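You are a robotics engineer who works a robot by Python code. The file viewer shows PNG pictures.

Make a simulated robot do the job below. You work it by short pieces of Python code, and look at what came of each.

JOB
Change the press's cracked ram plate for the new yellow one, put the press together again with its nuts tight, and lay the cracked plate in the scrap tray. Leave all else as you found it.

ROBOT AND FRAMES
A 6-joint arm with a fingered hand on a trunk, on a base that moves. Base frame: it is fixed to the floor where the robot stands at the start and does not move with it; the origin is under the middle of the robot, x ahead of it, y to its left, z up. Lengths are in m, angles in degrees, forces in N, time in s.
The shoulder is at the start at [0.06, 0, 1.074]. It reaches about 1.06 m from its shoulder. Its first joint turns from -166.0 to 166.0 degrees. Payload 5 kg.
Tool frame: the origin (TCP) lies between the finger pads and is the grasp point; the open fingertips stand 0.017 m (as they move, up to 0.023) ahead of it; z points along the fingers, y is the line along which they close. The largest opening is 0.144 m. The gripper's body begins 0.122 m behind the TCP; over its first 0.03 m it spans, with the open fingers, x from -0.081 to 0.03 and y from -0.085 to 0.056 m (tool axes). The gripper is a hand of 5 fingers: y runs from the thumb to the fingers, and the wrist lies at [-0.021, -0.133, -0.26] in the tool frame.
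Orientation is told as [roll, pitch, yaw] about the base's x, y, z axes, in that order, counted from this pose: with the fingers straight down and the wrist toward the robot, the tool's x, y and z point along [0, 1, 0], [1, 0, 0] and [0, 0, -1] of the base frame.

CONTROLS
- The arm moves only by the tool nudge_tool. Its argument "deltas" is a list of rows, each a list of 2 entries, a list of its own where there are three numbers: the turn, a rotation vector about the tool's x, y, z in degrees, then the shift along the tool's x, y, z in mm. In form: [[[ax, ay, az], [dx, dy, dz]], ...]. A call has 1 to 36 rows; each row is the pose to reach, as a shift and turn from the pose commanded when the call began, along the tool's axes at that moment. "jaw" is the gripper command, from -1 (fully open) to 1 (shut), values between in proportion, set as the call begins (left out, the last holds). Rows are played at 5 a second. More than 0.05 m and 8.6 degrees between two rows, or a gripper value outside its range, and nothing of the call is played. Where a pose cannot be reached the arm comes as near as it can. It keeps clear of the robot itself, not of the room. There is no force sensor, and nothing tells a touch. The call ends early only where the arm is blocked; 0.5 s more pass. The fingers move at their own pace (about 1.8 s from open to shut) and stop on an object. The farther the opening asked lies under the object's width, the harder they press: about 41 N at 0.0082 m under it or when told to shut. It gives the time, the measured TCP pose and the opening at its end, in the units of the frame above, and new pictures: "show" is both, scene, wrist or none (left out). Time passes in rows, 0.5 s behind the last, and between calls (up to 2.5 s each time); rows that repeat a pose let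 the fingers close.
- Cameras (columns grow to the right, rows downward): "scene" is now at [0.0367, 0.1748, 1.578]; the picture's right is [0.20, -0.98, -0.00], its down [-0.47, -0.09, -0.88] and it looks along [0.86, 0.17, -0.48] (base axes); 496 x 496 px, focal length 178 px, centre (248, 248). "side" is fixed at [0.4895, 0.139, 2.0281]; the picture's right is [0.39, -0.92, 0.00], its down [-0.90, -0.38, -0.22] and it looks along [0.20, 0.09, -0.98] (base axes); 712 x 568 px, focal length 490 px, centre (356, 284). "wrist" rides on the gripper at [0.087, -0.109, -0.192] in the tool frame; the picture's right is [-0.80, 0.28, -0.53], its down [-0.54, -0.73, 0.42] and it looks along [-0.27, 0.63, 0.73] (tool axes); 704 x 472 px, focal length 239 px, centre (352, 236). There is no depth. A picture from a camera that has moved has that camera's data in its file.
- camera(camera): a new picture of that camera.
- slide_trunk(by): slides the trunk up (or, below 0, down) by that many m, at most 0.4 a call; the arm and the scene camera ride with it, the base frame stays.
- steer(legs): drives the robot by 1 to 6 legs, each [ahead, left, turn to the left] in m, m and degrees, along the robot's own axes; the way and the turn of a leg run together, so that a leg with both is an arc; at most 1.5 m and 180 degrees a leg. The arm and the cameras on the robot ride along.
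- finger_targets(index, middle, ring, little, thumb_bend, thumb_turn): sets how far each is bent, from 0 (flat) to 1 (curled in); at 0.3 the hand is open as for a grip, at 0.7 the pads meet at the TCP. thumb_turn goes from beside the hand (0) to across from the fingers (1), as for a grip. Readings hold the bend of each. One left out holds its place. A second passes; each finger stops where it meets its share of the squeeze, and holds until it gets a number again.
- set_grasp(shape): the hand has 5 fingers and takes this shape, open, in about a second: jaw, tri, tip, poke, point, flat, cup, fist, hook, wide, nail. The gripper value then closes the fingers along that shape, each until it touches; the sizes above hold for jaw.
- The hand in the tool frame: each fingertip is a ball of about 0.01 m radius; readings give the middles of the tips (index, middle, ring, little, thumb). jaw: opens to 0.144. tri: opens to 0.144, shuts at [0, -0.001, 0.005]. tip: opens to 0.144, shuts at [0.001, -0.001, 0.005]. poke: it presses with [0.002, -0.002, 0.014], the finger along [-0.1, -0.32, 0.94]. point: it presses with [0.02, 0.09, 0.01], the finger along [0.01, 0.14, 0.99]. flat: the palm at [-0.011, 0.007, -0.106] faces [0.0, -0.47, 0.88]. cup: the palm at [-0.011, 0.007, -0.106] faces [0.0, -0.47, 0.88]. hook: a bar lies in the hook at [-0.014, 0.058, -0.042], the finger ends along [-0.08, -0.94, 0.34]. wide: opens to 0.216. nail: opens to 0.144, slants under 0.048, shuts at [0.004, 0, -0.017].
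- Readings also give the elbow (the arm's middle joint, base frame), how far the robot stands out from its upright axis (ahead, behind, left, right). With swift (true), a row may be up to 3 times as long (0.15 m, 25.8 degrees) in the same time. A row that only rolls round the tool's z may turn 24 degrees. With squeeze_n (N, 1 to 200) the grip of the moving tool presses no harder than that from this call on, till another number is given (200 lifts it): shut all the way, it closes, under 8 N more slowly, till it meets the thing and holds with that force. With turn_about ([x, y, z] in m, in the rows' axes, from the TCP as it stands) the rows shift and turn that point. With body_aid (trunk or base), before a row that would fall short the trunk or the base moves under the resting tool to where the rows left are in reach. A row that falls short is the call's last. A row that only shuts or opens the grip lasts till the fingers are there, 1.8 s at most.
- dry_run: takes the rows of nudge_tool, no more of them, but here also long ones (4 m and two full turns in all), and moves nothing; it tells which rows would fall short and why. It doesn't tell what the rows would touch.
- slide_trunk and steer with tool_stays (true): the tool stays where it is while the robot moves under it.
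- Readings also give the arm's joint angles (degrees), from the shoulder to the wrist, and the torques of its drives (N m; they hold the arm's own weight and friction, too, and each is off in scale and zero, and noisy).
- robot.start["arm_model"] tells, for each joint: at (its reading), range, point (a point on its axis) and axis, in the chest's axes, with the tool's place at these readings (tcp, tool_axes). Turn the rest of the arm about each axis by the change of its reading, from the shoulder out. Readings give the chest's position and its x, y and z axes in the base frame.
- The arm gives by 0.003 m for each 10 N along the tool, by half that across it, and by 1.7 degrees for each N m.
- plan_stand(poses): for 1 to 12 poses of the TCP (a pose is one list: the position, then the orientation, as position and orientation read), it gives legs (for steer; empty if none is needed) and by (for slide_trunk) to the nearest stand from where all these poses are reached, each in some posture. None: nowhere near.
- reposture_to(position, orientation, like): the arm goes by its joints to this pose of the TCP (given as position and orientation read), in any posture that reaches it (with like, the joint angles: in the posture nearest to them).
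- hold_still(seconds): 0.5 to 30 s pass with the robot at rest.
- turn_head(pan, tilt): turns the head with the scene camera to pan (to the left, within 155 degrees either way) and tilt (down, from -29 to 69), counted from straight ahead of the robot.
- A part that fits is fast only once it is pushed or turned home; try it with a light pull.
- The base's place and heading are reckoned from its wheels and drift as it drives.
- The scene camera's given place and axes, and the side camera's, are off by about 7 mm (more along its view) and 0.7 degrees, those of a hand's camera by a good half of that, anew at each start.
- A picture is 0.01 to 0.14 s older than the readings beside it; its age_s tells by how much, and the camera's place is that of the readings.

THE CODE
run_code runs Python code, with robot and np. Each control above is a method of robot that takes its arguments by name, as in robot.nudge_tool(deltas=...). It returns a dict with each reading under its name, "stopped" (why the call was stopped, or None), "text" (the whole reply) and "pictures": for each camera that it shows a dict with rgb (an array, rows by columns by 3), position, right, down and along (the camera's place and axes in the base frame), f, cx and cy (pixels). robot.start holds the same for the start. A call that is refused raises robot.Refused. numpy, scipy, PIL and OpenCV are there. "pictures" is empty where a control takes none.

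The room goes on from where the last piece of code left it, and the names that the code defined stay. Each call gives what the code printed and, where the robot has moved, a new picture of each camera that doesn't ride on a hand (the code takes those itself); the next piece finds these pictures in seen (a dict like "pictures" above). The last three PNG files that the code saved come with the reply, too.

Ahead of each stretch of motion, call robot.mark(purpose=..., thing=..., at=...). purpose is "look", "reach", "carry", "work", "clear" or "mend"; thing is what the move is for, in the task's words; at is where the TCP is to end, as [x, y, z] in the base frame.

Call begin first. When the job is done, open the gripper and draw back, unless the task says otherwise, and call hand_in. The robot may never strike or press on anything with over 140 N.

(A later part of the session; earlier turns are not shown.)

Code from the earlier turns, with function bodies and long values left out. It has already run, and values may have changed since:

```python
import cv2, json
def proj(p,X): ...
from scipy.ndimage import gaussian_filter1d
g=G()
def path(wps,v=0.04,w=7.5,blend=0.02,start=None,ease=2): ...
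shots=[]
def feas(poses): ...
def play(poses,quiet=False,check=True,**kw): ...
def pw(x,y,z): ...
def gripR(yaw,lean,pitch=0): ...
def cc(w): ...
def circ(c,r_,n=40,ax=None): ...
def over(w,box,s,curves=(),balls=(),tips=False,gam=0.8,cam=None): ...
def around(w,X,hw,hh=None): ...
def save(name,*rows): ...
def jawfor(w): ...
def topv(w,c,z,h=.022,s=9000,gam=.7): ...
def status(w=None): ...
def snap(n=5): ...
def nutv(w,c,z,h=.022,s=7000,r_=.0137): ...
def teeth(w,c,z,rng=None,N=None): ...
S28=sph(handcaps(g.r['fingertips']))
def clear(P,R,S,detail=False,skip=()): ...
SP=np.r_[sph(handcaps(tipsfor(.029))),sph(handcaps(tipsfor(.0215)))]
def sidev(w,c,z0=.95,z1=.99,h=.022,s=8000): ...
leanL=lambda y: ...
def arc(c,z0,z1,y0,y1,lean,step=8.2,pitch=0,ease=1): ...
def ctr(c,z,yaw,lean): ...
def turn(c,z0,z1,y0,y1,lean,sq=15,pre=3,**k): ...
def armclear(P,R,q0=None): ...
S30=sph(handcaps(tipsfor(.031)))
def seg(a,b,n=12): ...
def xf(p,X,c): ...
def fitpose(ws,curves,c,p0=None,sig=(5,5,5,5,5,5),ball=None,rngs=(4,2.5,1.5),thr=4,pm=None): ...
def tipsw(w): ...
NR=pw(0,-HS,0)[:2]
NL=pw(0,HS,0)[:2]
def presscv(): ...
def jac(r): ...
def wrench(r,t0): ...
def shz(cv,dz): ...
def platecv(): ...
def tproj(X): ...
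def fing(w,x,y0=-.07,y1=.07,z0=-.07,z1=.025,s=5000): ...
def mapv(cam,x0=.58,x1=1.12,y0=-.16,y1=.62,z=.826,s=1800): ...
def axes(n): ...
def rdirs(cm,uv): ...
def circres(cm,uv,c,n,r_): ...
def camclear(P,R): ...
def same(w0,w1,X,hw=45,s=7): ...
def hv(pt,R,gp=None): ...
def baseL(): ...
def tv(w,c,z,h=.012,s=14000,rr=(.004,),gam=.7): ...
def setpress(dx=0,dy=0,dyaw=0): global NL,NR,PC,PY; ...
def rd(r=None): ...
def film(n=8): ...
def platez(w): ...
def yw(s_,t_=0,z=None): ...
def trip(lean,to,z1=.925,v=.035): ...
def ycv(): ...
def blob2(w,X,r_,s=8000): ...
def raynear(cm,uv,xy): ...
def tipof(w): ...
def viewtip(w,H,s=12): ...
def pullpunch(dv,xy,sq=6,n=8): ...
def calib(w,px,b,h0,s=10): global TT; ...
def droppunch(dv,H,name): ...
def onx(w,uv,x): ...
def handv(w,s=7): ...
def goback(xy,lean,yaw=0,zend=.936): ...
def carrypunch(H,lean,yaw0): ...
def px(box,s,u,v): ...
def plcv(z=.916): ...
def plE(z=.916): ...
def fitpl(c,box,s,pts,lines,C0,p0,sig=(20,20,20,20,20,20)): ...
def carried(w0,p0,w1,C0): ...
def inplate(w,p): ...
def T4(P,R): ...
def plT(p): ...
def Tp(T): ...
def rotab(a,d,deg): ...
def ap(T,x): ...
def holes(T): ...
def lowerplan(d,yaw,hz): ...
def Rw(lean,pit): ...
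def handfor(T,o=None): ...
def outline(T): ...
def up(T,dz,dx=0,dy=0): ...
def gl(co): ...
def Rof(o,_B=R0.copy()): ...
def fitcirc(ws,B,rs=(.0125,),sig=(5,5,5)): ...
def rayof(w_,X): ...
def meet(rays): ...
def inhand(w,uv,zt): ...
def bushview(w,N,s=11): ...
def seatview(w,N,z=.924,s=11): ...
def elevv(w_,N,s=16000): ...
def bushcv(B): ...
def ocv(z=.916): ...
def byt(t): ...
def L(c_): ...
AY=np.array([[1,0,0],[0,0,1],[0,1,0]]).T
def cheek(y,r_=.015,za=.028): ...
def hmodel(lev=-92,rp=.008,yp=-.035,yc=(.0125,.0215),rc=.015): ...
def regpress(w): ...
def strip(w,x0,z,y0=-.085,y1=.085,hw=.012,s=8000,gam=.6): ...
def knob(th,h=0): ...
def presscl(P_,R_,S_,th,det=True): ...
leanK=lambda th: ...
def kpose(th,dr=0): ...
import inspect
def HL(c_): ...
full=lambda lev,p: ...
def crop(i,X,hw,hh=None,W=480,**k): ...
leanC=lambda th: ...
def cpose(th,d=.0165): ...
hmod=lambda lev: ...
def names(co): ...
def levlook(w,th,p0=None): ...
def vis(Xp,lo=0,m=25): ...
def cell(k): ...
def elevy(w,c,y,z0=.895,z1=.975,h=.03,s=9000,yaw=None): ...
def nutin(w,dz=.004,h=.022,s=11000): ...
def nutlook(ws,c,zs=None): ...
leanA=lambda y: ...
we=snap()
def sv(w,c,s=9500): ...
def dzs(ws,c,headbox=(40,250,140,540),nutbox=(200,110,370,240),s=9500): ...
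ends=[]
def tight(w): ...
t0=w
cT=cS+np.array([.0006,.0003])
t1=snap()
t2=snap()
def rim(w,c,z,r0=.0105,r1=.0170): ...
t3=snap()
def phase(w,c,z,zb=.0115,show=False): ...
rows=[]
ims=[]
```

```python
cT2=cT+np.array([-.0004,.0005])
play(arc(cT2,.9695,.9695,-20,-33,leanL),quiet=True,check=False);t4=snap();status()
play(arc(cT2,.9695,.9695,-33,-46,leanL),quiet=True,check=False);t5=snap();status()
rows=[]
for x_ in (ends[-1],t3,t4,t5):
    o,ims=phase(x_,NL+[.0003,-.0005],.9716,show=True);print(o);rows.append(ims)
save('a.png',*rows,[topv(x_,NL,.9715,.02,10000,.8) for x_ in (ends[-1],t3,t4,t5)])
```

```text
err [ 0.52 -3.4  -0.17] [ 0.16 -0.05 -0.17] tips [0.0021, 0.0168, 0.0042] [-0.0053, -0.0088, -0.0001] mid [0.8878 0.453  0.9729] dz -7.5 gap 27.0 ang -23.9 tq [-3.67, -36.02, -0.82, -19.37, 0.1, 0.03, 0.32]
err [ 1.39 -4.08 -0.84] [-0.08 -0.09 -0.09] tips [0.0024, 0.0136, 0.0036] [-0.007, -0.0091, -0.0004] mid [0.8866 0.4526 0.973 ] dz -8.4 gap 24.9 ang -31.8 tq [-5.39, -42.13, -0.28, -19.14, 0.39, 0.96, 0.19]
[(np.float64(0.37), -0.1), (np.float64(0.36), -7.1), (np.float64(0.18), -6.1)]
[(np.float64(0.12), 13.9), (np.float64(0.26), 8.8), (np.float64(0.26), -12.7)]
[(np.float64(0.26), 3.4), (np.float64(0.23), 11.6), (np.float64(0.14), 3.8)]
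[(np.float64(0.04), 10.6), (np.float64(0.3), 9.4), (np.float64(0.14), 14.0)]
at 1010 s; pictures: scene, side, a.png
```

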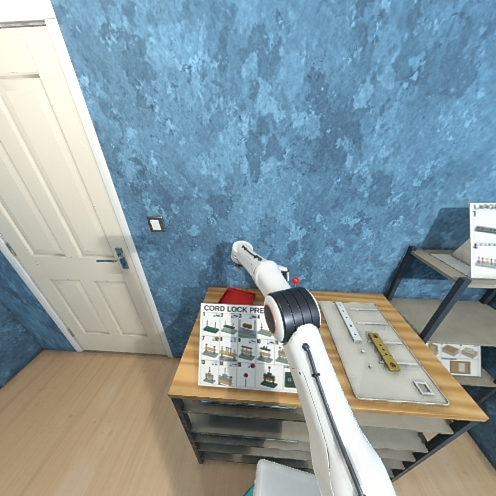

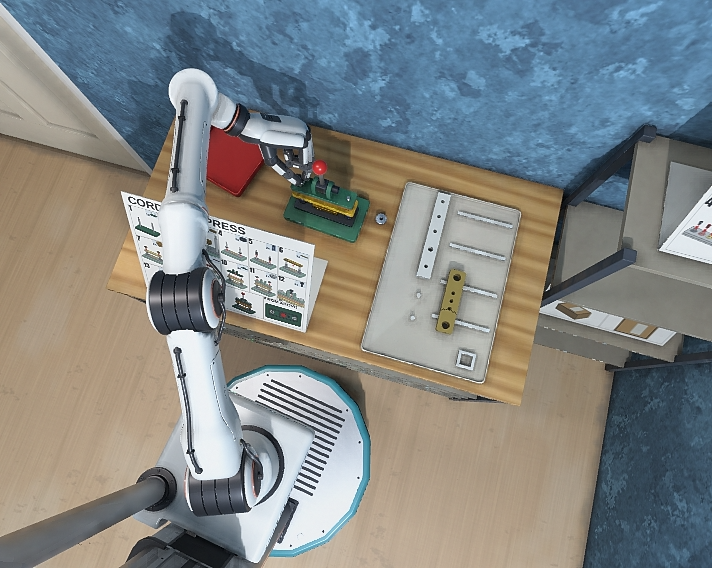

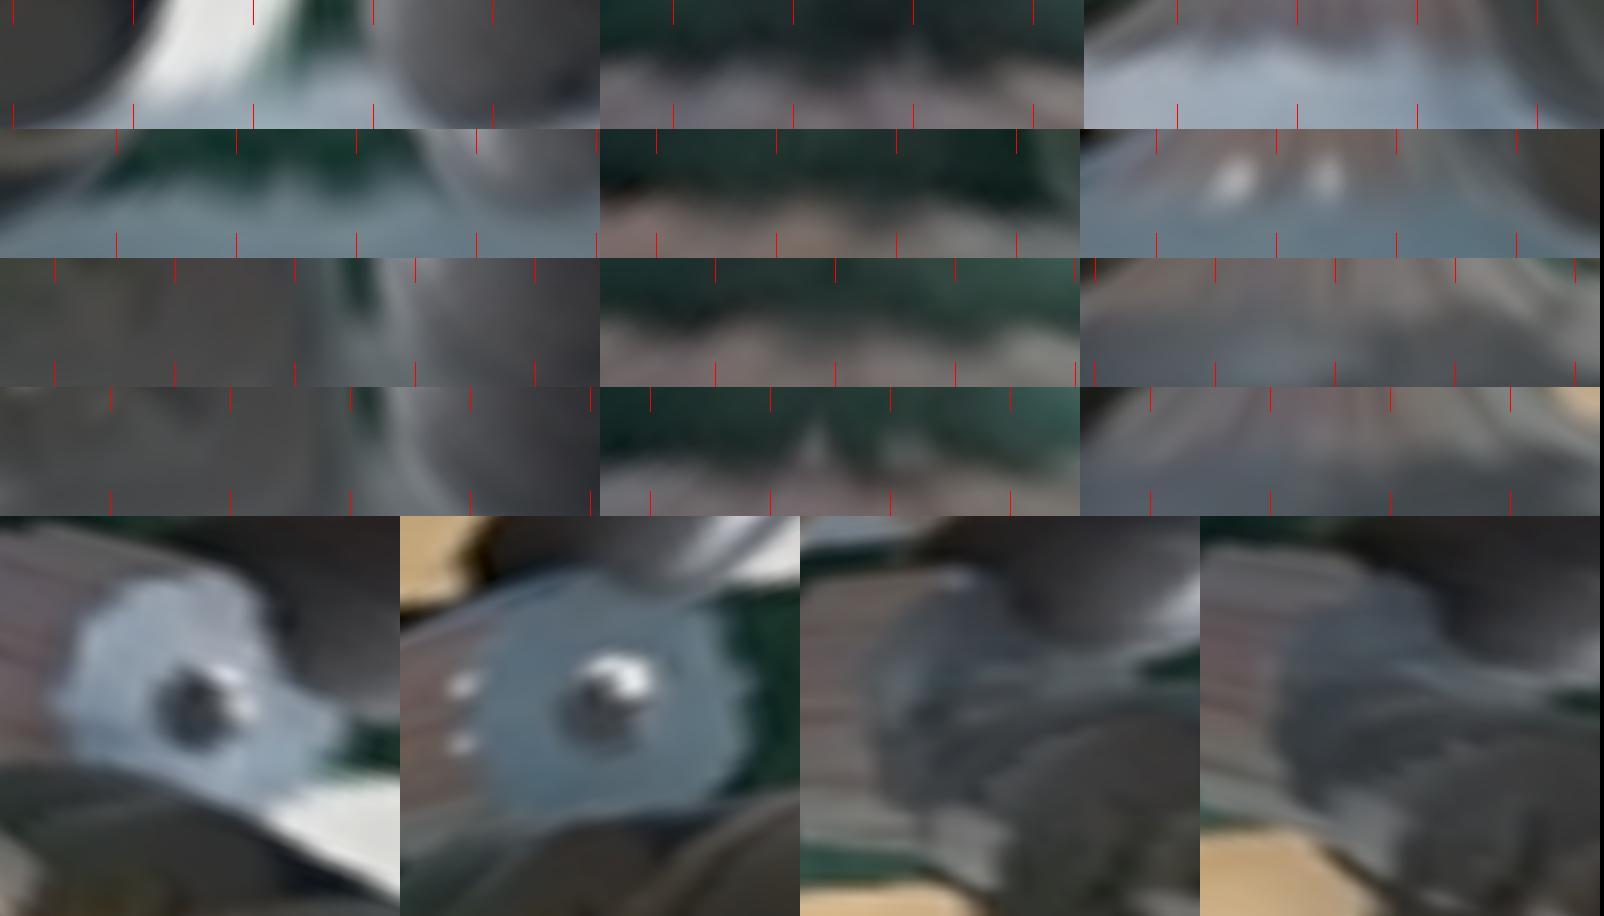

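```python
nR=np.array([.9195,.2592])
p0=(g.P+[0,0,.002],g.R)
ps=[p0]*2+path([ctr(NL+[0,.006],1.003,-42,-31),ctr(NL+[-.002,.035],1.10,-32,-28),(np.array([.89,.42,1.15]),gripR(-15,-16)),(np.array([.905,.30,1.12]),gripR(2,3)),ctr(nR+[0,-.003],1.0,10,10),ctr(nR,.866,10,10)],start=p0,v=.042,blend=.03)
q=g.r['joint angles']
for P_,R_ in ps:
    a=armclear(P_,R_,q);q=a[1];print(np.round(P_,3),clear(P_,R_,S30,True,('table',))[:2],presscl(P_,R_,S30,0)[:2],a[0],camclear(P_,R_),np.round(q))
print(feas(ps+[ctr(nR,.837,10,10)])[0],armclear(*ctr(nR,.837,10,10))[0],camclear(*ctr(nR,.837,10,10)),clear(*ctr(nR,.837,10,10),S30,True,('table',)),presscl(*ctr(nR,.837,10,10),S30,0))
```

```text
[0.885 0.46  0.976] (0.0091, 'cheek') ('head', -0.001) 0.109 0.242 [-29.  50.   0.  54. -82. 113.  28.]
[0.885 0.46  0.976] (0.0091, 'cheek') ('head', -0.001) 0.109 0.242 [-29.  50.   0.  54. -82. 113.  28.]
[0.885 0.463 0.989] (0.0052, 'ball') ('cheek', 0.011) 0.12 0.236 [-29.  48.   0.  55. -82. 112.  28.]
[0.884 0.469 1.016] (0.0134, 'ball') ('cheek', 0.019) 0.14 0.229 [-30.  45.   0.  56. -81. 110.  26.]
[0.883 0.481 1.055] (0.0441, 'ball') ('cheek', 0.049) 0.171 0.227 [-31.  42.   0.  56. -81. 109.  23.]
[0.883 0.49  1.092] (0.0542, 'ball') ('cheek', 0.085) 0.201 0.233 [-31.  38.   0.  56. -80. 108.  19.]
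[0.884 0.476 1.116] (0.0516, 'ball') ('cheek', 0.102) 0.228 0.238 [-30.  32.   0.  62. -74.  99.  20.]
[0.887 0.45  1.132] (0.0447, 'ball') ('cheek', 0.111) 0.249 0.242 [-26.  24.   0.  71. -66.  87.  20.]
[0.89  0.422 1.145] (0.046, 'ball') ('cheek', 0.123) 0.264 0.249 [-21.  18.   0.  77. -56.  75.  17.]
[0.894 0.39  1.143] (0.0392, 'ball') ('cheek', 0.121) 0.265 0.25 [-15.  14.   0.  82. -44.  65.  11.]
[0.898 0.356 1.134] (0.0425, 'ball') ('cheek', 0.115) 0.258 0.247 [ -7.  12.   0.  86. -29.  56.  -1.]
[0.902 0.322 1.125] (0.063, 'ball') ('cheek', 0.116) 0.251 0.243 [  0.  11.   0.  87. -12.  52. -17.]
[0.907 0.296 1.105] (0.0813, 'ball') ('pin', 0.112) 0.241 0.227 [  6.  14.   0.  88.   2.  51. -32.]
[0.912 0.28  1.069] (0.0959, 'ball') ('pin', 0.096) 0.22 0.196 [  9.  17.   0.  89.  11.  49. -43.]
[0.917 0.265 1.031] (0.0959, 'pin') ('head', 0.077) 0.204 0.168 [ 12.  21.   0.  89.  19.  49. -53.]
[0.92  0.256 0.993] (0.0985, 'pin') ('head', 0.062) 0.188 0.144 [ 14.  24.   0.  90.  25.  48. -60.]
[0.92  0.256 0.952] (0.0905, 'card') ('ram', 0.056) 0.164 0.117 [ 14.  27.   0.  92.  30.  44. -64.]
[0.92  0.257 0.911] (0.0677, 'card') ('ram', 0.054) 0.142 0.098 [ 14.  30.   0.  94.  36.  40. -68.]
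[0.92  0.258 0.884] (0.0601, 'card') ('ram', 0.058) 0.129 0.093 [ 14.  32.   0.  95.  40.  37. -72.]
[0.92  0.258 0.871] (0.0593, 'card') ('ram', 0.056) 0.124 0.094 [ 14.  33.   0.  95.  42.  36. -73.]
True 0.114 0.102 (0.065, 'card', 21) ('ram', 0.056, 0.067)
at 1010 s; pictures: scene, side
```

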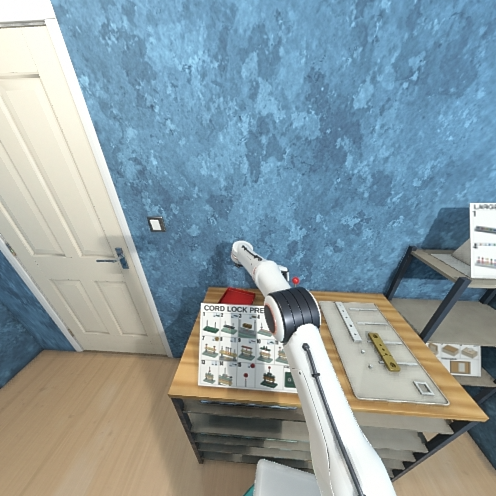

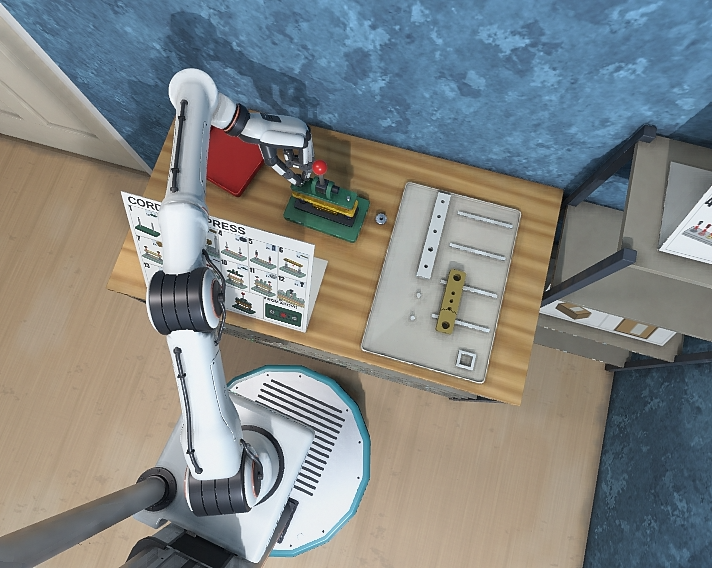

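```python
ps=[p0]*3+path([ctr(NL+[0,.009],1.0,-43,-33),ctr(NL+[-.002,.038],1.10,-32,-28),(np.array([.89,.42,1.15]),gripR(-15,-16)),(np.array([.905,.30,1.12]),gripR(2,3)),ctr(nR+[0,-.003],1.0,10,10),ctr(nR+[.001,0],.866,10,10)],start=p0,v=.042,blend=.025)
print([clear(P_,R_,S30,True,('table',))[:2] for P_,R_ in ps[2:8]])
robot.mark(purpose="clear",thing="left nut",at=[float(v) for v in ps[4][0]])
r=play(ps[:5],jaw=jawfor(.038),quiet=True);t6=snap();status()
o,ims=phase(t6,NL+[.0003,-.0005],.9716,show=True);print(o)
robot.mark(purpose="reach",thing="right nut",at=[.92,.259,.84])
r=play(ps[5:]);w=snap();status()
save('a.png',[over(t6,around(t6,pw(0,.05,.96),60),5,hmod(0)[:1]),sidev(t6,NL,.945,.99,.022,11000)],[over(w,around(w,np.r_[nR,.85],60),5,[circ([*nR,.838],.0137)],tips=True),nutv(w,nR,.838,s=11000)])
```

```text
[(0.0091, 'cheek'), (0.0075, 'ball'), (0.0178, 'ball'), (0.0469, 'ball'), (0.0579, 'ball'), (0.0538, 'ball')]
err [-1.06 -1.76 -0.44] [-0.18  0.09 -0.06] tips [-0.0005, 0.0305, 0.006] [-0.0013, -0.0304, 0.004] mid [0.8813 0.4681 1.011 ] dz -2.1 gap 60.9 ang -42.3 tq [1.5, -43.38, -0.72, -21.85, -2.31, -0.92, 0.05]
[(np.float64(0.27), 12.1), (np.float64(0.08), 7.9), (np.float64(0.22), 11.0)]
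t 1016.0 pos [0.921  0.258  0.8688] ori [9.9, 0.2, 13.5] w 0.0386 err mm [-0.3  0.  -2. ] deg [-0.1  0.2  0.3] stop None
err [-0.21  0.96 -1.9 ] [-0.05  0.24  0.12] tips [-0.0005, 0.0305, 0.006] [0.0001, -0.0291, 0.004] mid [0.9216 0.2598 0.864 ] dz -2.3 gap 59.6 ang 9.9 tq [0.25, -38.64, -0.62, -22.39, 1.27, -0.2, -0.05]
at 1016 s; pictures: scene, side, a.png
```

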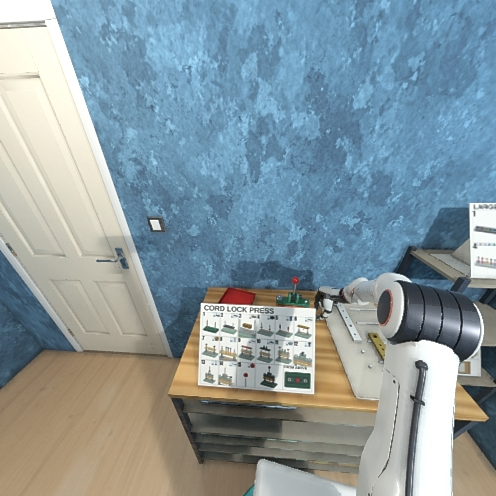

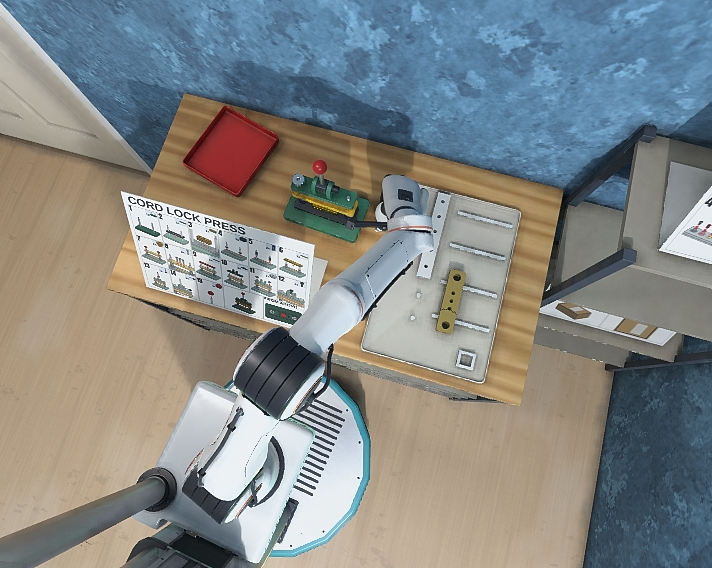

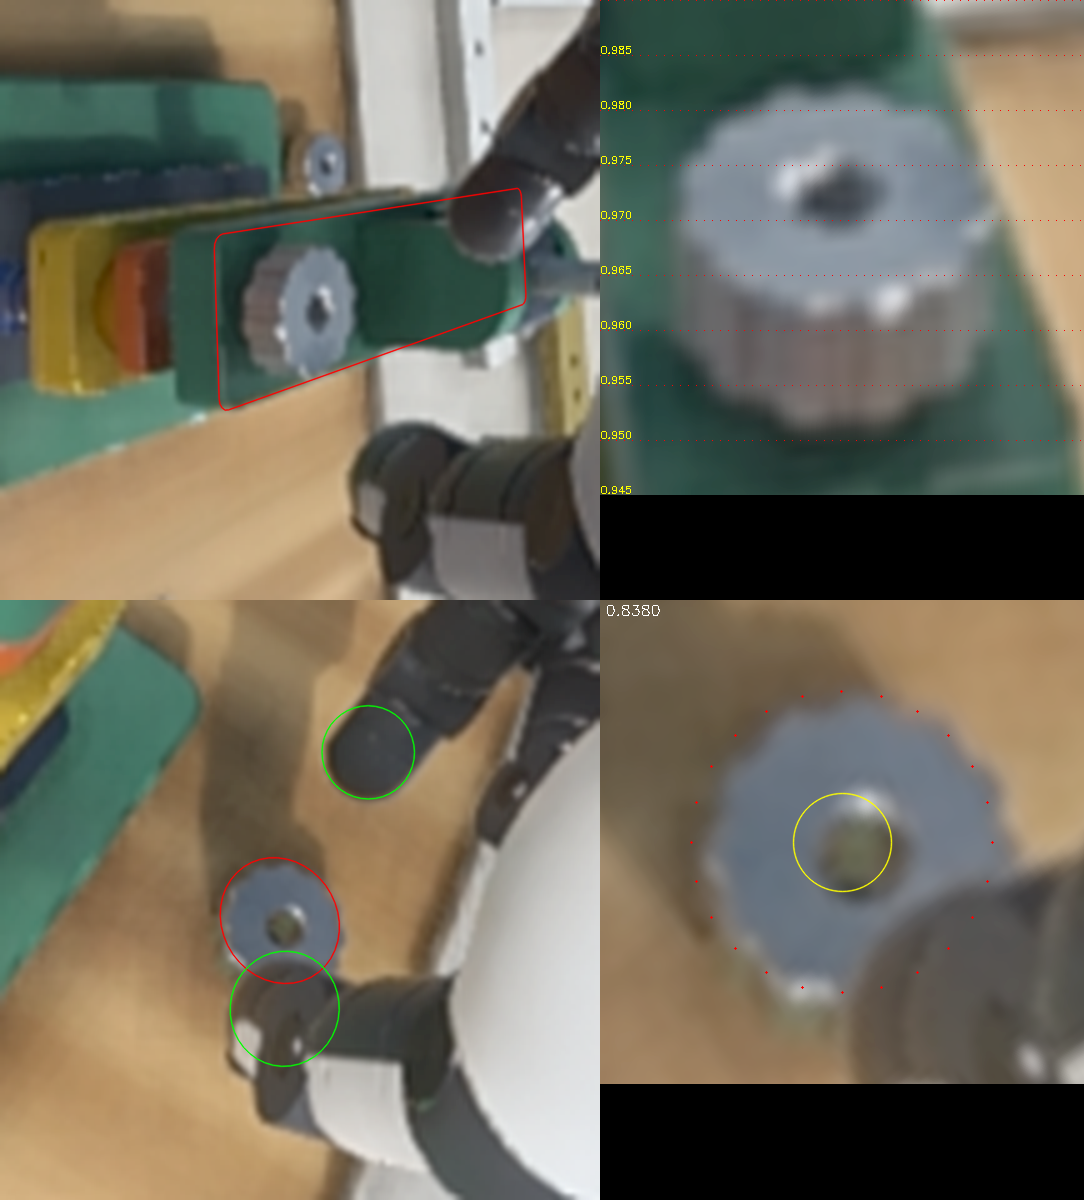

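```python
cRn=np.array([.9187,.2570])
r=play(path([ctr(cRn,.8362,10,10)],v=.014),quiet=True);wa=snap();status()
save('a.png',[over(wa,around(wa,np.r_[nR,.838],45),6,[circ([.9191,.2573,.838],.0137)],tips=True),nutv(wa,tipsw(wa).mean(0)[:2],.838,s=12000)])
```

```text
err [ 0.37  1.13 -2.07] [-0.05  0.27  0.16] tips [-0.0005, 0.0305, 0.006] [0.0001, -0.0291, 0.004] mid [0.9204 0.2577 0.834 ] dz -2.4 gap 59.6 ang 9.9 tq [0.02, -39.3, -0.84, -21.16, 1.27, -0.15, -0.1]
at 1017 s; pictures: scene, side, a.png
```

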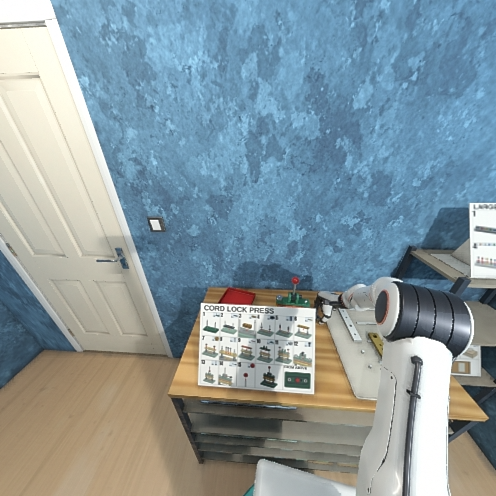

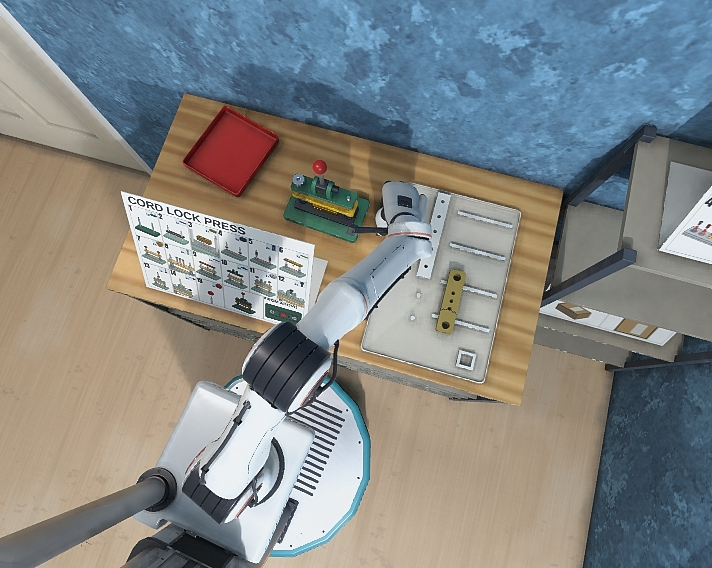

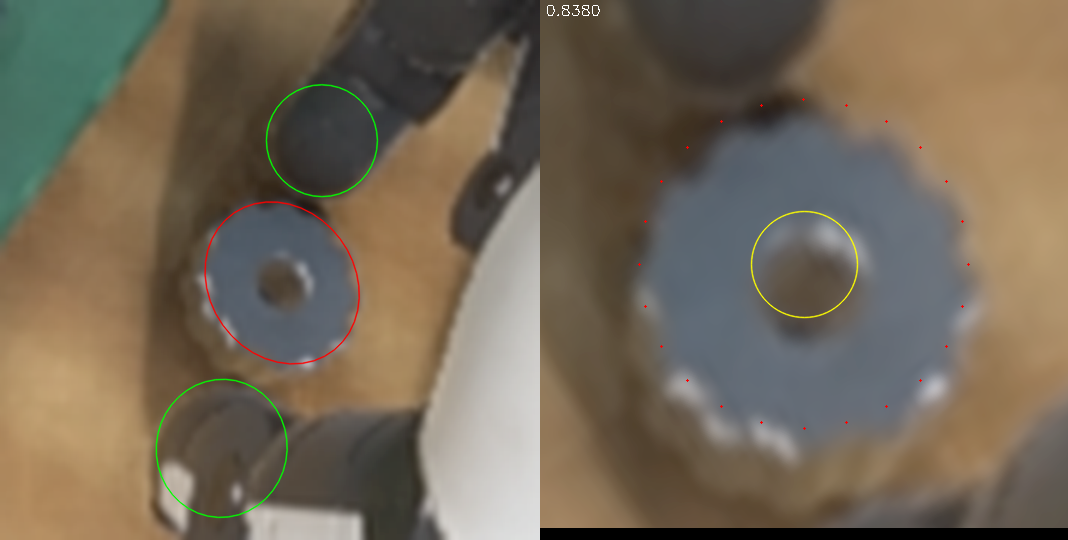

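```python
p0=ctr(cRn+[-.0007,-.0002],.8362,10,10)
r=play([p0]*5,jaw=1,squeeze_n=12,quiet=True);wa=snap();status()
cSR=NR+np.array([.0003,-.0005])
ps=path([ctr(cRn,.93,14,10),ctr(NR+[.010,-.035],.998,32,10),ctr(cSR,.997,42,10),ctr(cSR,.9905,42,10)],v=.035,blend=.012)
print([clear(P_,R_,SP,True,('table',))[:2] for P_,R_ in ps],min(armclear(P_,R_)[0] for P_,R_ in ps),min(camclear(P_,R_) for P_,R_ in ps))
print([clear(P_,R_,S28,True,('table',))[:2] for P_,R_ in arc(cSR,.970,.970,42,-42,10)])
gap=np.linalg.norm(np.diff(tipsw(wa),axis=0))
assert .04<gap<.047
robot.mark(purpose="carry",thing="right nut",at=[float(NR[0]),float(NR[1]),.981])
r=play(ps);w=snap();status()
t=tipsw(w).mean(0)
cvs=[circ([*NR,.966],.004),circ([*NR,.957],.004),circ(t+[0,0,.003],.0137)]+hmod(0)[:1]
b=around(w,np.r_[NR,.975],50)
save('a.png',[over(w,b,8),over(w,b,8,cvs)],[nutin(wa,.003),nutin(w,.003),sidev(w,NR,.94,1.0,.022,9000)])
```

```text
err [ 0.01  0.96 -1.61] [-0.04  0.27  0.18] tips [0.0007, 0.0211, 0.005] [-0.0008, -0.0228, 0.0043] mid [0.9178 0.2571 0.8348] dz -0.6 gap 43.9 ang 12.3 tq [0.6, -38.87, -0.07, -21.47, 1.24, 0.03, -0.02]
[(0.0624, 'card'), (0.0606, 'card'), (0.0681, 'card'), (0.0832, 'card'), (0.0739, 'pin'), (0.0504, 'pin'), (0.0264, 'pin'), (0.0101, 'pin'), (0.0046, 'pin')] 0.12 0.095
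[(0.0128, 'cheek'), (0.0165, 'pin'), (0.0197, 'pin'), (0.0228, 'pin'), (0.0257, 'pin'), (0.0268, 'pin'), (0.0239, 'pin'), (0.0209, 'pin'), (0.0177, 'pin'), (0.0145, 'pin'), (0.0112, 'pin'), (0.0093, 'pin')]
t 1021.4 pos [0.8895 0.3352 0.9934] ori [9.8, -0.2, 45.2] w 0.0231 err mm [-2.   1.  -1.9] deg [ 0.  -0.3  0. ] stop None
err [-0.75  2.16 -1.87] [-0.16 -0.15 -0.18] tips [0.0002, 0.021, 0.0056] [-0.0008, -0.0228, 0.0043] mid [0.8897 0.3361 0.9885] dz -1.1 gap 43.8 ang 43.4 tq [1.22, -37.26, -0.76, -22.61, 2.1, 0.41, 0.05]
at 1021 s; pictures: scene, side, a.png
```

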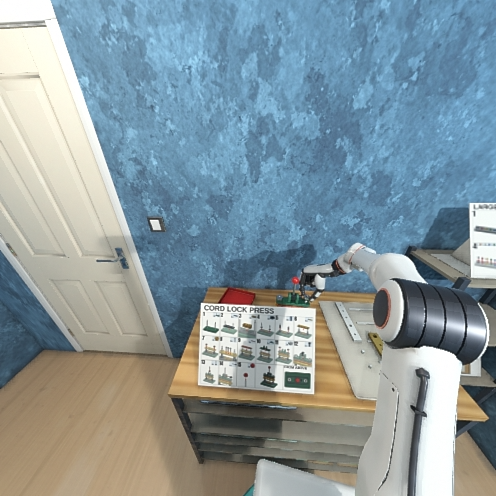

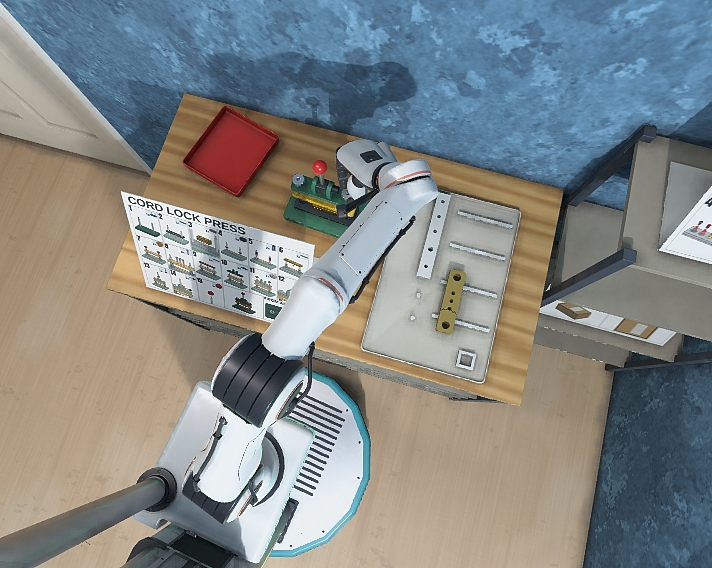

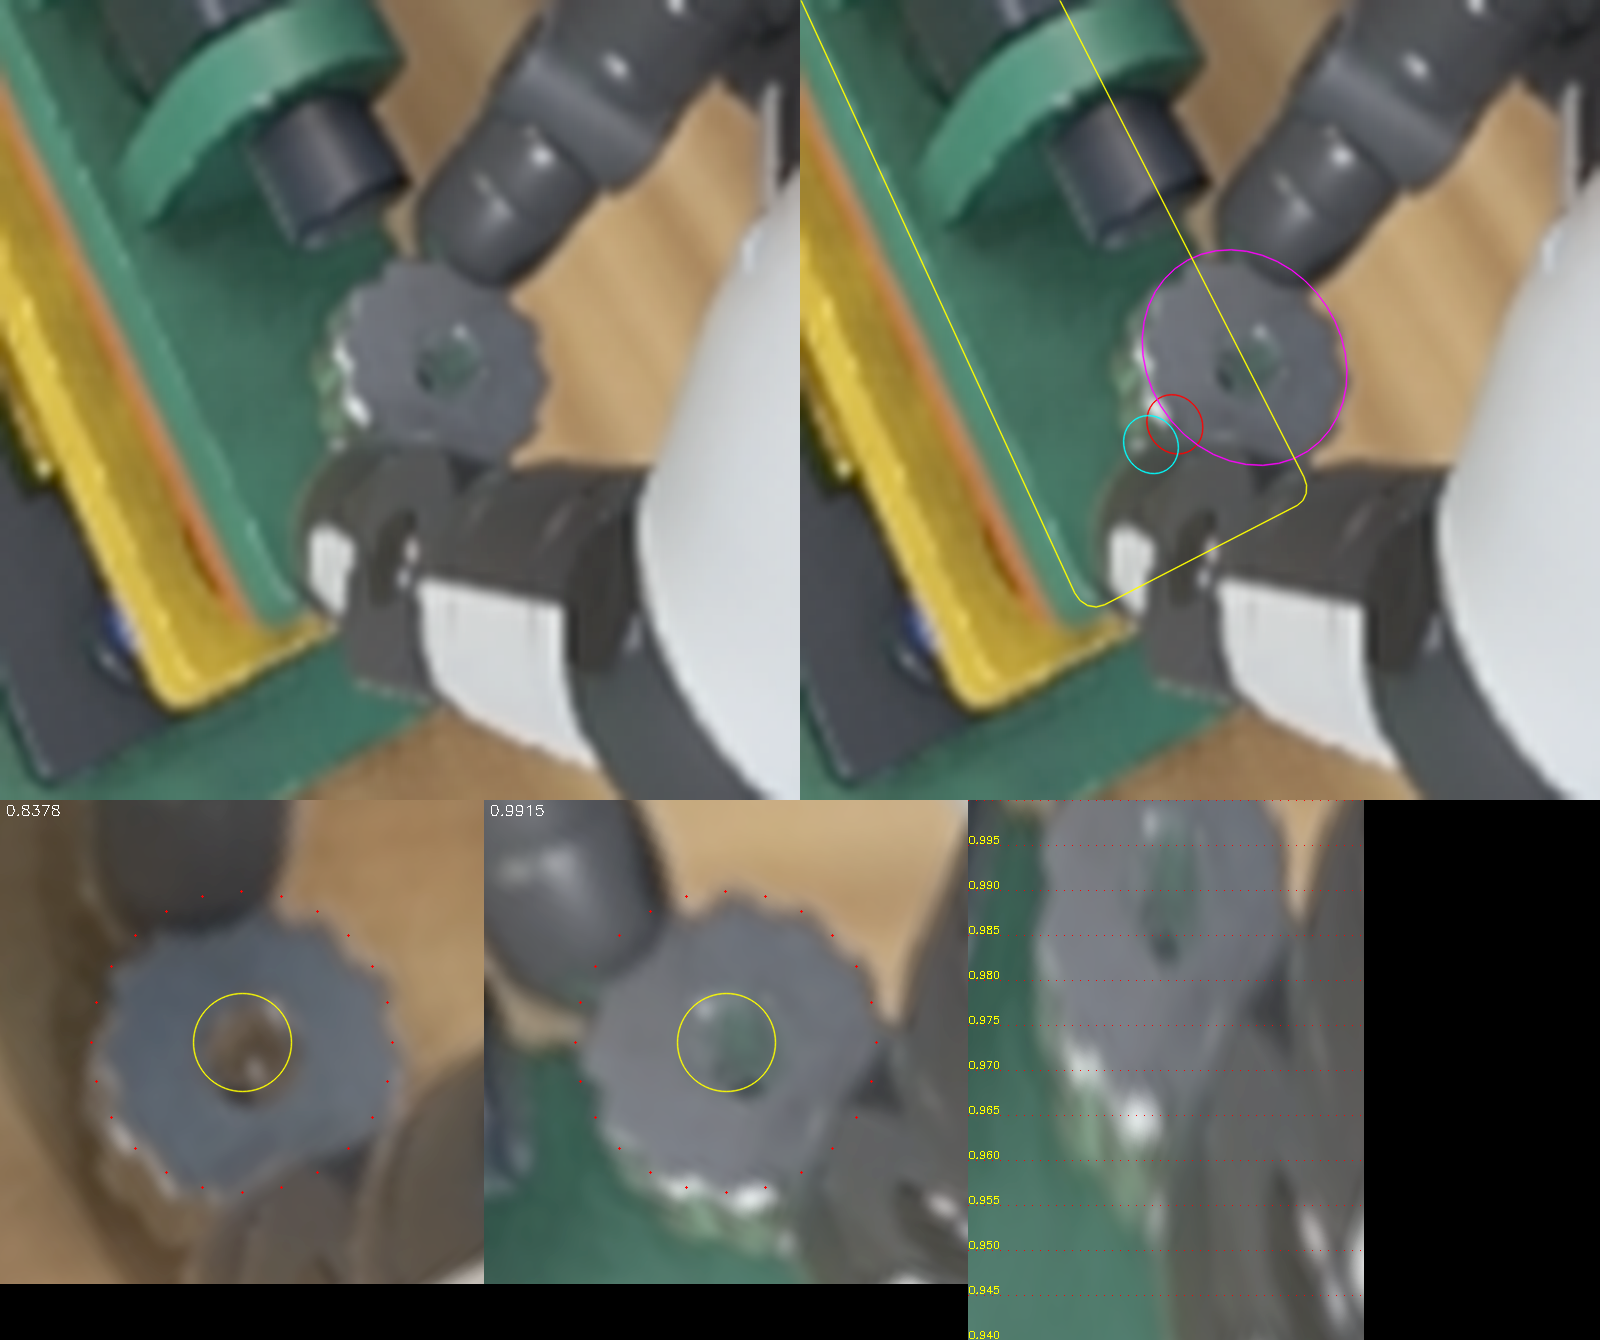

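```python
HR=[HL(seg([-.019,-.07,0],[-.019,.03,0],30)),HL(seg([-.015,-.0215,.002],[-.015,-.0215,.026],10)),HL(cheek(-.0215)[9:-1]),HL(cheek(-.0125)[3:-1]),
    seg(pw(-.02,-.072,.916),pw(-.02,.02,.916),20),seg(pw(-.016,-.08,.916),pw(.002,-.08,.916),8),HL(circ([0,-.038,.028],.0085,ax=AY)[:12])]
for x_ in (w,shots[11],shots[38]):
    p,sg,m=fitpose([x_],HR[:6],pw(0,-.062,.96),sig=(3,3,.4,.05,.05,.5),rngs=(3,2,1.2));print(p,sg,m)
p,sg,m=fitpose([w],HR[:6],pw(0,-.062,.96),sig=(3,3,.4,.05,.05,.5),rngs=(3,2,1.2))
b=around(w,pw(0,-.03,.96),85)
i_=len(shots)-3
save('a.png',[over(w,b,6,[xf(p,c_,pw(0,-.062,.96)) for c_ in HR]),over(shots[38],around(shots[38],pw(0,-.03,.96),85),6)],[nutv(t6,NR,.966),nutv(t0,NR,.966),nutv(shots[243],NR,.966),nutv(shots[i_-1],NR,.966)])
```

```text
[ 1.532  -1.5818 -0.118   0.0087 -0.0031  0.3524] [0.2291 0.1948 0.3754 0.0495 0.0495 0.2274] 0.20268910013211602
[-0.7518 -1.8433 -0.242   0.004  -0.0103  0.7275] [0.2441 0.2346 0.3793 0.0496 0.0496 0.2264] 0.3875613223953045
[-0.6778 -2.0277 -0.0834  0.0023 -0.0085  0.7211] [0.2398 0.2562 0.394  0.0499 0.0496 0.2293] 0.37739529077630224
at 1021 s; pictures: none, as the robot has not moved
```

```python
save('b.png',[over(w,b,5,[xf(p,c_,pw(0,-.062,.96)) for c_ in HR]),over(w,b,5,HR)],[nutv(t6,NR,.966),nutv(t0,NR,.966),nutv(shots[243],NR,.966),nutv(shots[i_-1],NR,.966)])
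print(w['n'])
```

```text
[-0.4939 -0.4354 -0.9014 -0.0487  0.0144 -0.0867]
at 1021 s; pictures: b.png
```

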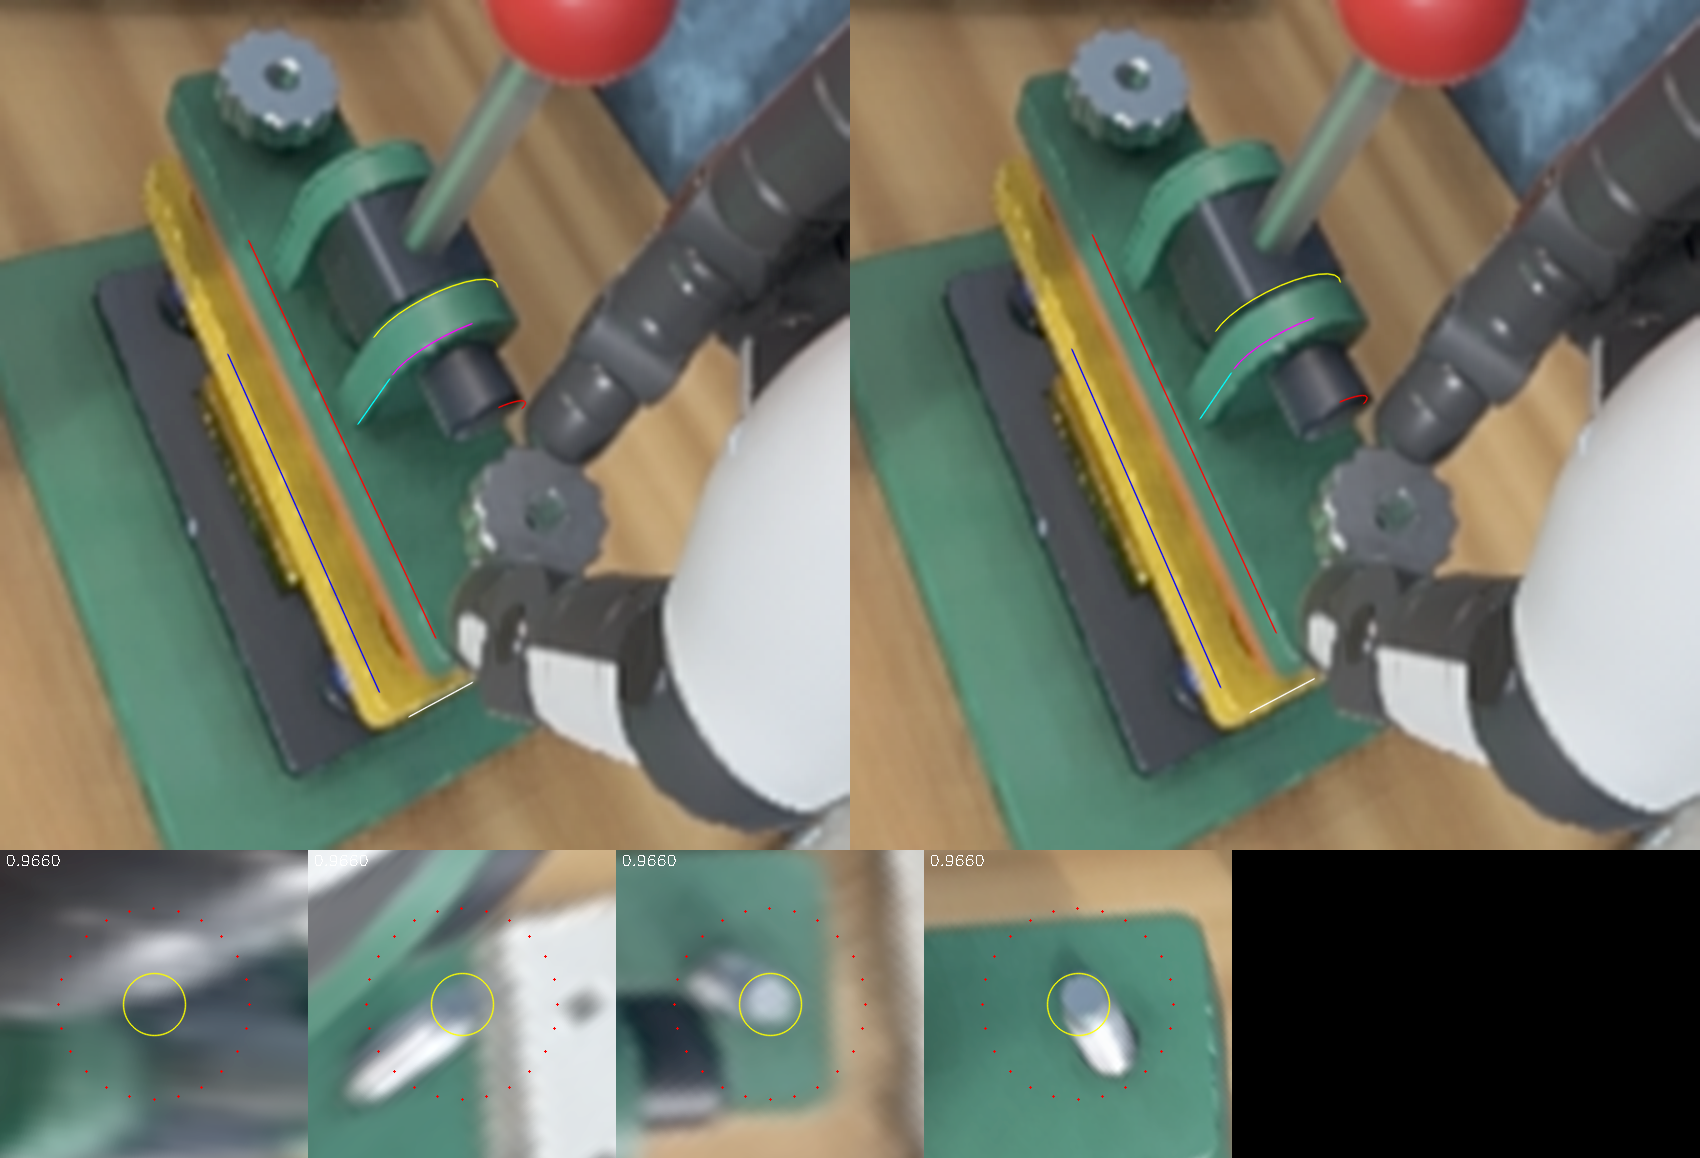

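```python
NRs=NR+np.array([.0011,-.0011])
cSR=cSR+np.array([.0016,-.0008])
r=play(path([ctr(cSR,.9825,42,10)],v=.005),quiet=True);wa=snap();status()
p,sg,m=fitpose([wa],HR[:6],pw(0,-.062,.96),sig=(3,3,.4,.05,.05,.5),rngs=(3,2,1.2));print(p)
save('a.png',[nutv(wa,NRs,tipsw(wa).mean(0)[2]+.003,s=12000),over(wa,around(wa,np.r_[NR,.975],40),7)])
```

```text
err [-1.8   1.79 -2.36] [ 0.07 -0.03 -0.13] tips [0.0002, 0.021, 0.0056] [-0.0008, -0.0228, 0.0043] mid [0.8902 0.335  0.98  ] dz -1.0 gap 43.8 ang 43.5 tq [0.91, -39.07, 0.19, -23.67, 2.25, 0.37, -0.09]
[ 1.4468 -1.9126 -0.0855  0.006  -0.0051  0.3615]
at 1023 s; pictures: scene, side, a.png
```

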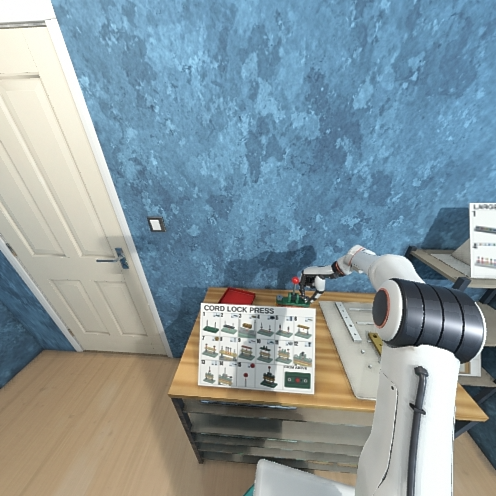

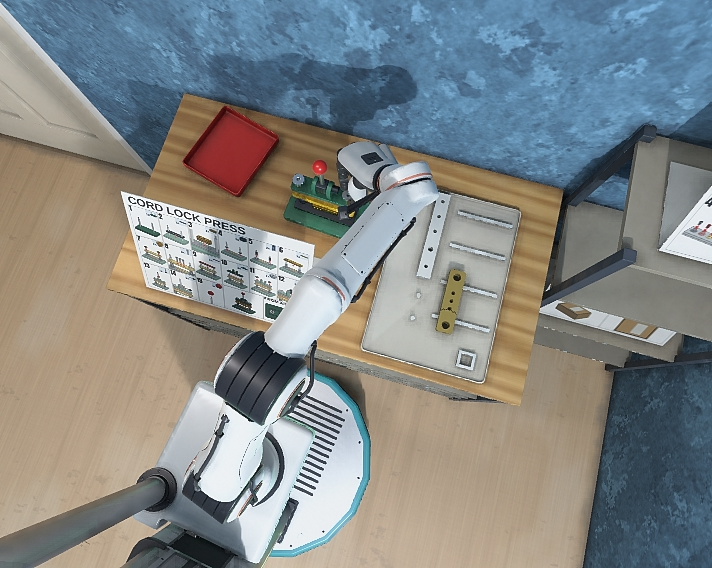

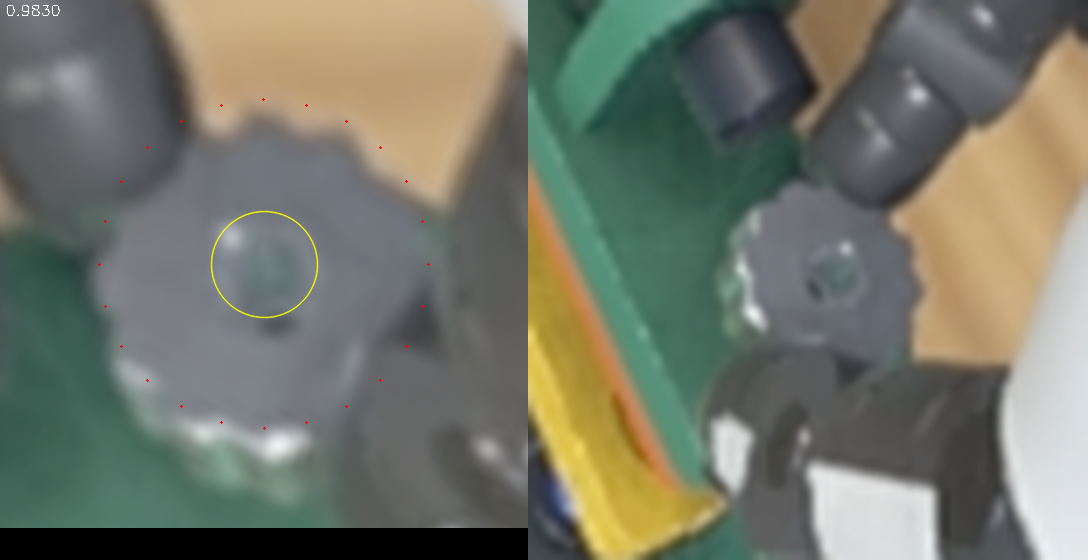

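```python
cSR=cSR+np.array([.0012,-.0004])
r=play([ctr(cSR,z_,42,10) for z_ in (.9820,.9808,.979,.9775,.9765)],quiet=True);wb=snap();status()
p,sg,m=fitpose([wb],HR[:6],pw(0,-.062,.96),sig=(3,3,.4,.05,.05,.5),rngs=(3,2,1.2));print(p)
save('a.png',[nutv(wb,NRs,.977,s=12000),over(wb,around(wb,np.r_[NR,.975],40),7),over(wa,around(wa,np.r_[NR,.975],40),7)])
```

```text
err [-0.33  1.7   2.34] [ 0.1  -0.04 -0.2 ] tips [0.0023, 0.0133, 0.0035] [0.0011, -0.0165, 0.003] mid [0.8912 0.3352 0.9808] dz -0.2 gap 29.8 ang 44.2 tq [-0.11, -31.06, -0.24, -19.71, 1.13, -0.32, -0.17]
[ 1.4919 -1.8938 -0.0076  0.0029 -0.0023  0.4054]
at 1024 s; pictures: scene, side, a.png
```

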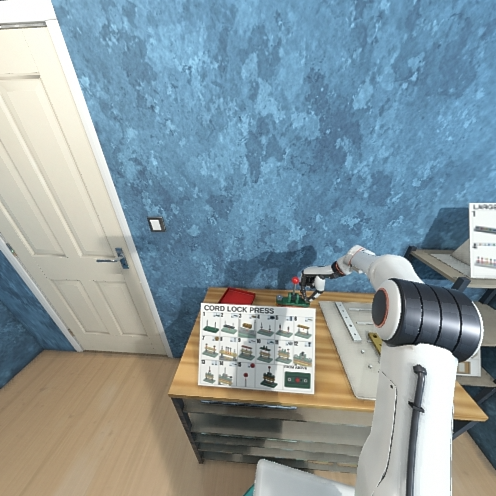

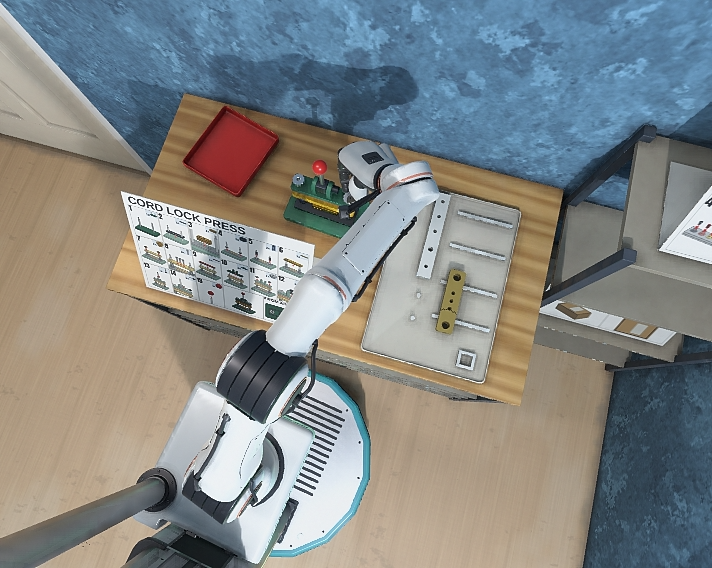

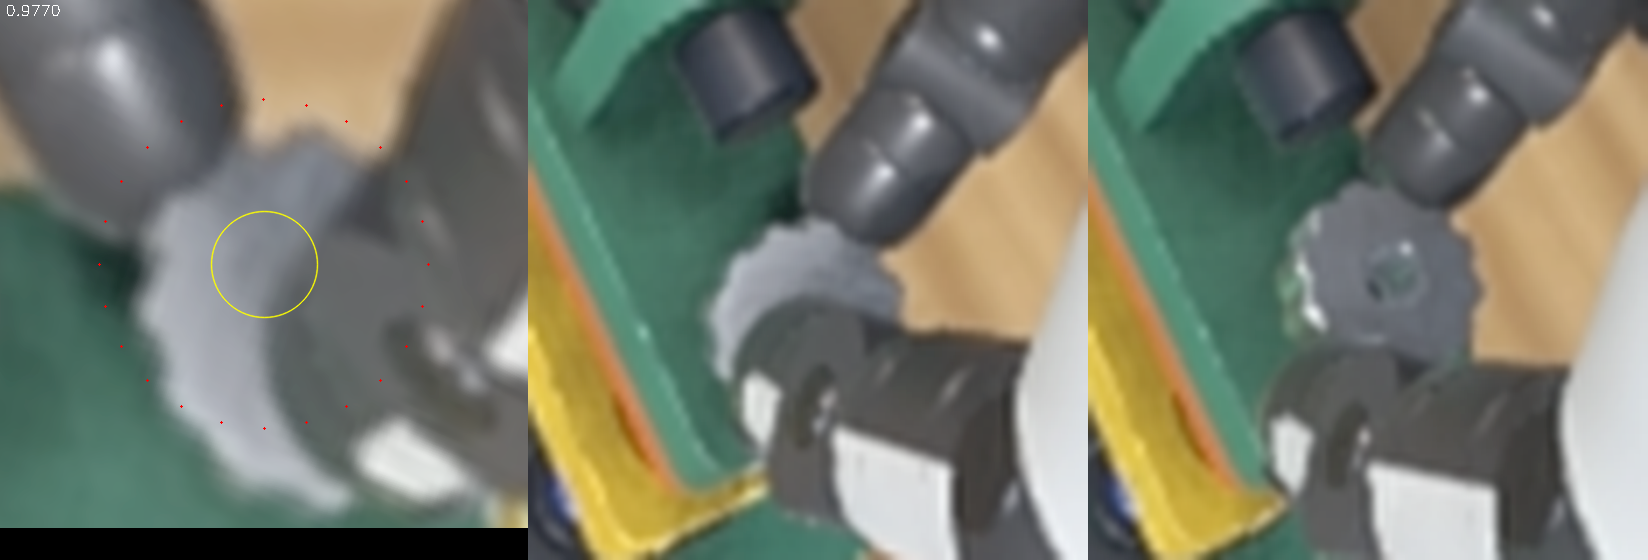

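```python
w=snap(12);status()
b=around(w,np.r_[NR,.972],32)
print(b,tipsw(w),cc(w)['position']-np.r_[NRs,.975])
save('a.png',[over(w,b,14),over(w,b,14,[circ([*NRs,.966],.004),circ([*NRs,.957],.004),circ([*NRs,.977],.0137)]+hmod(0)[:1],tips=True)])
```

```text
err [-0.25  1.75  2.33] [ 0.1  -0.04 -0.2 ] tips [0.0023, 0.0133, 0.0035] [0.0011, -0.0165, 0.003] mid [0.8913 0.3352 0.9808] dz -0.2 gap 29.8 ang 44.2 tq [-0.11, -31.06, -0.24, -19.71, 1.13, -0.32, -0.17]
(np.int64(312), np.int64(261), np.int64(376), np.int64(325)) [[0.9014 0.3462 0.9806]
 [0.8812 0.3242 0.9809]] [-0.1152 -0.0372  0.2141]
at 1024 s; pictures: a.png
```

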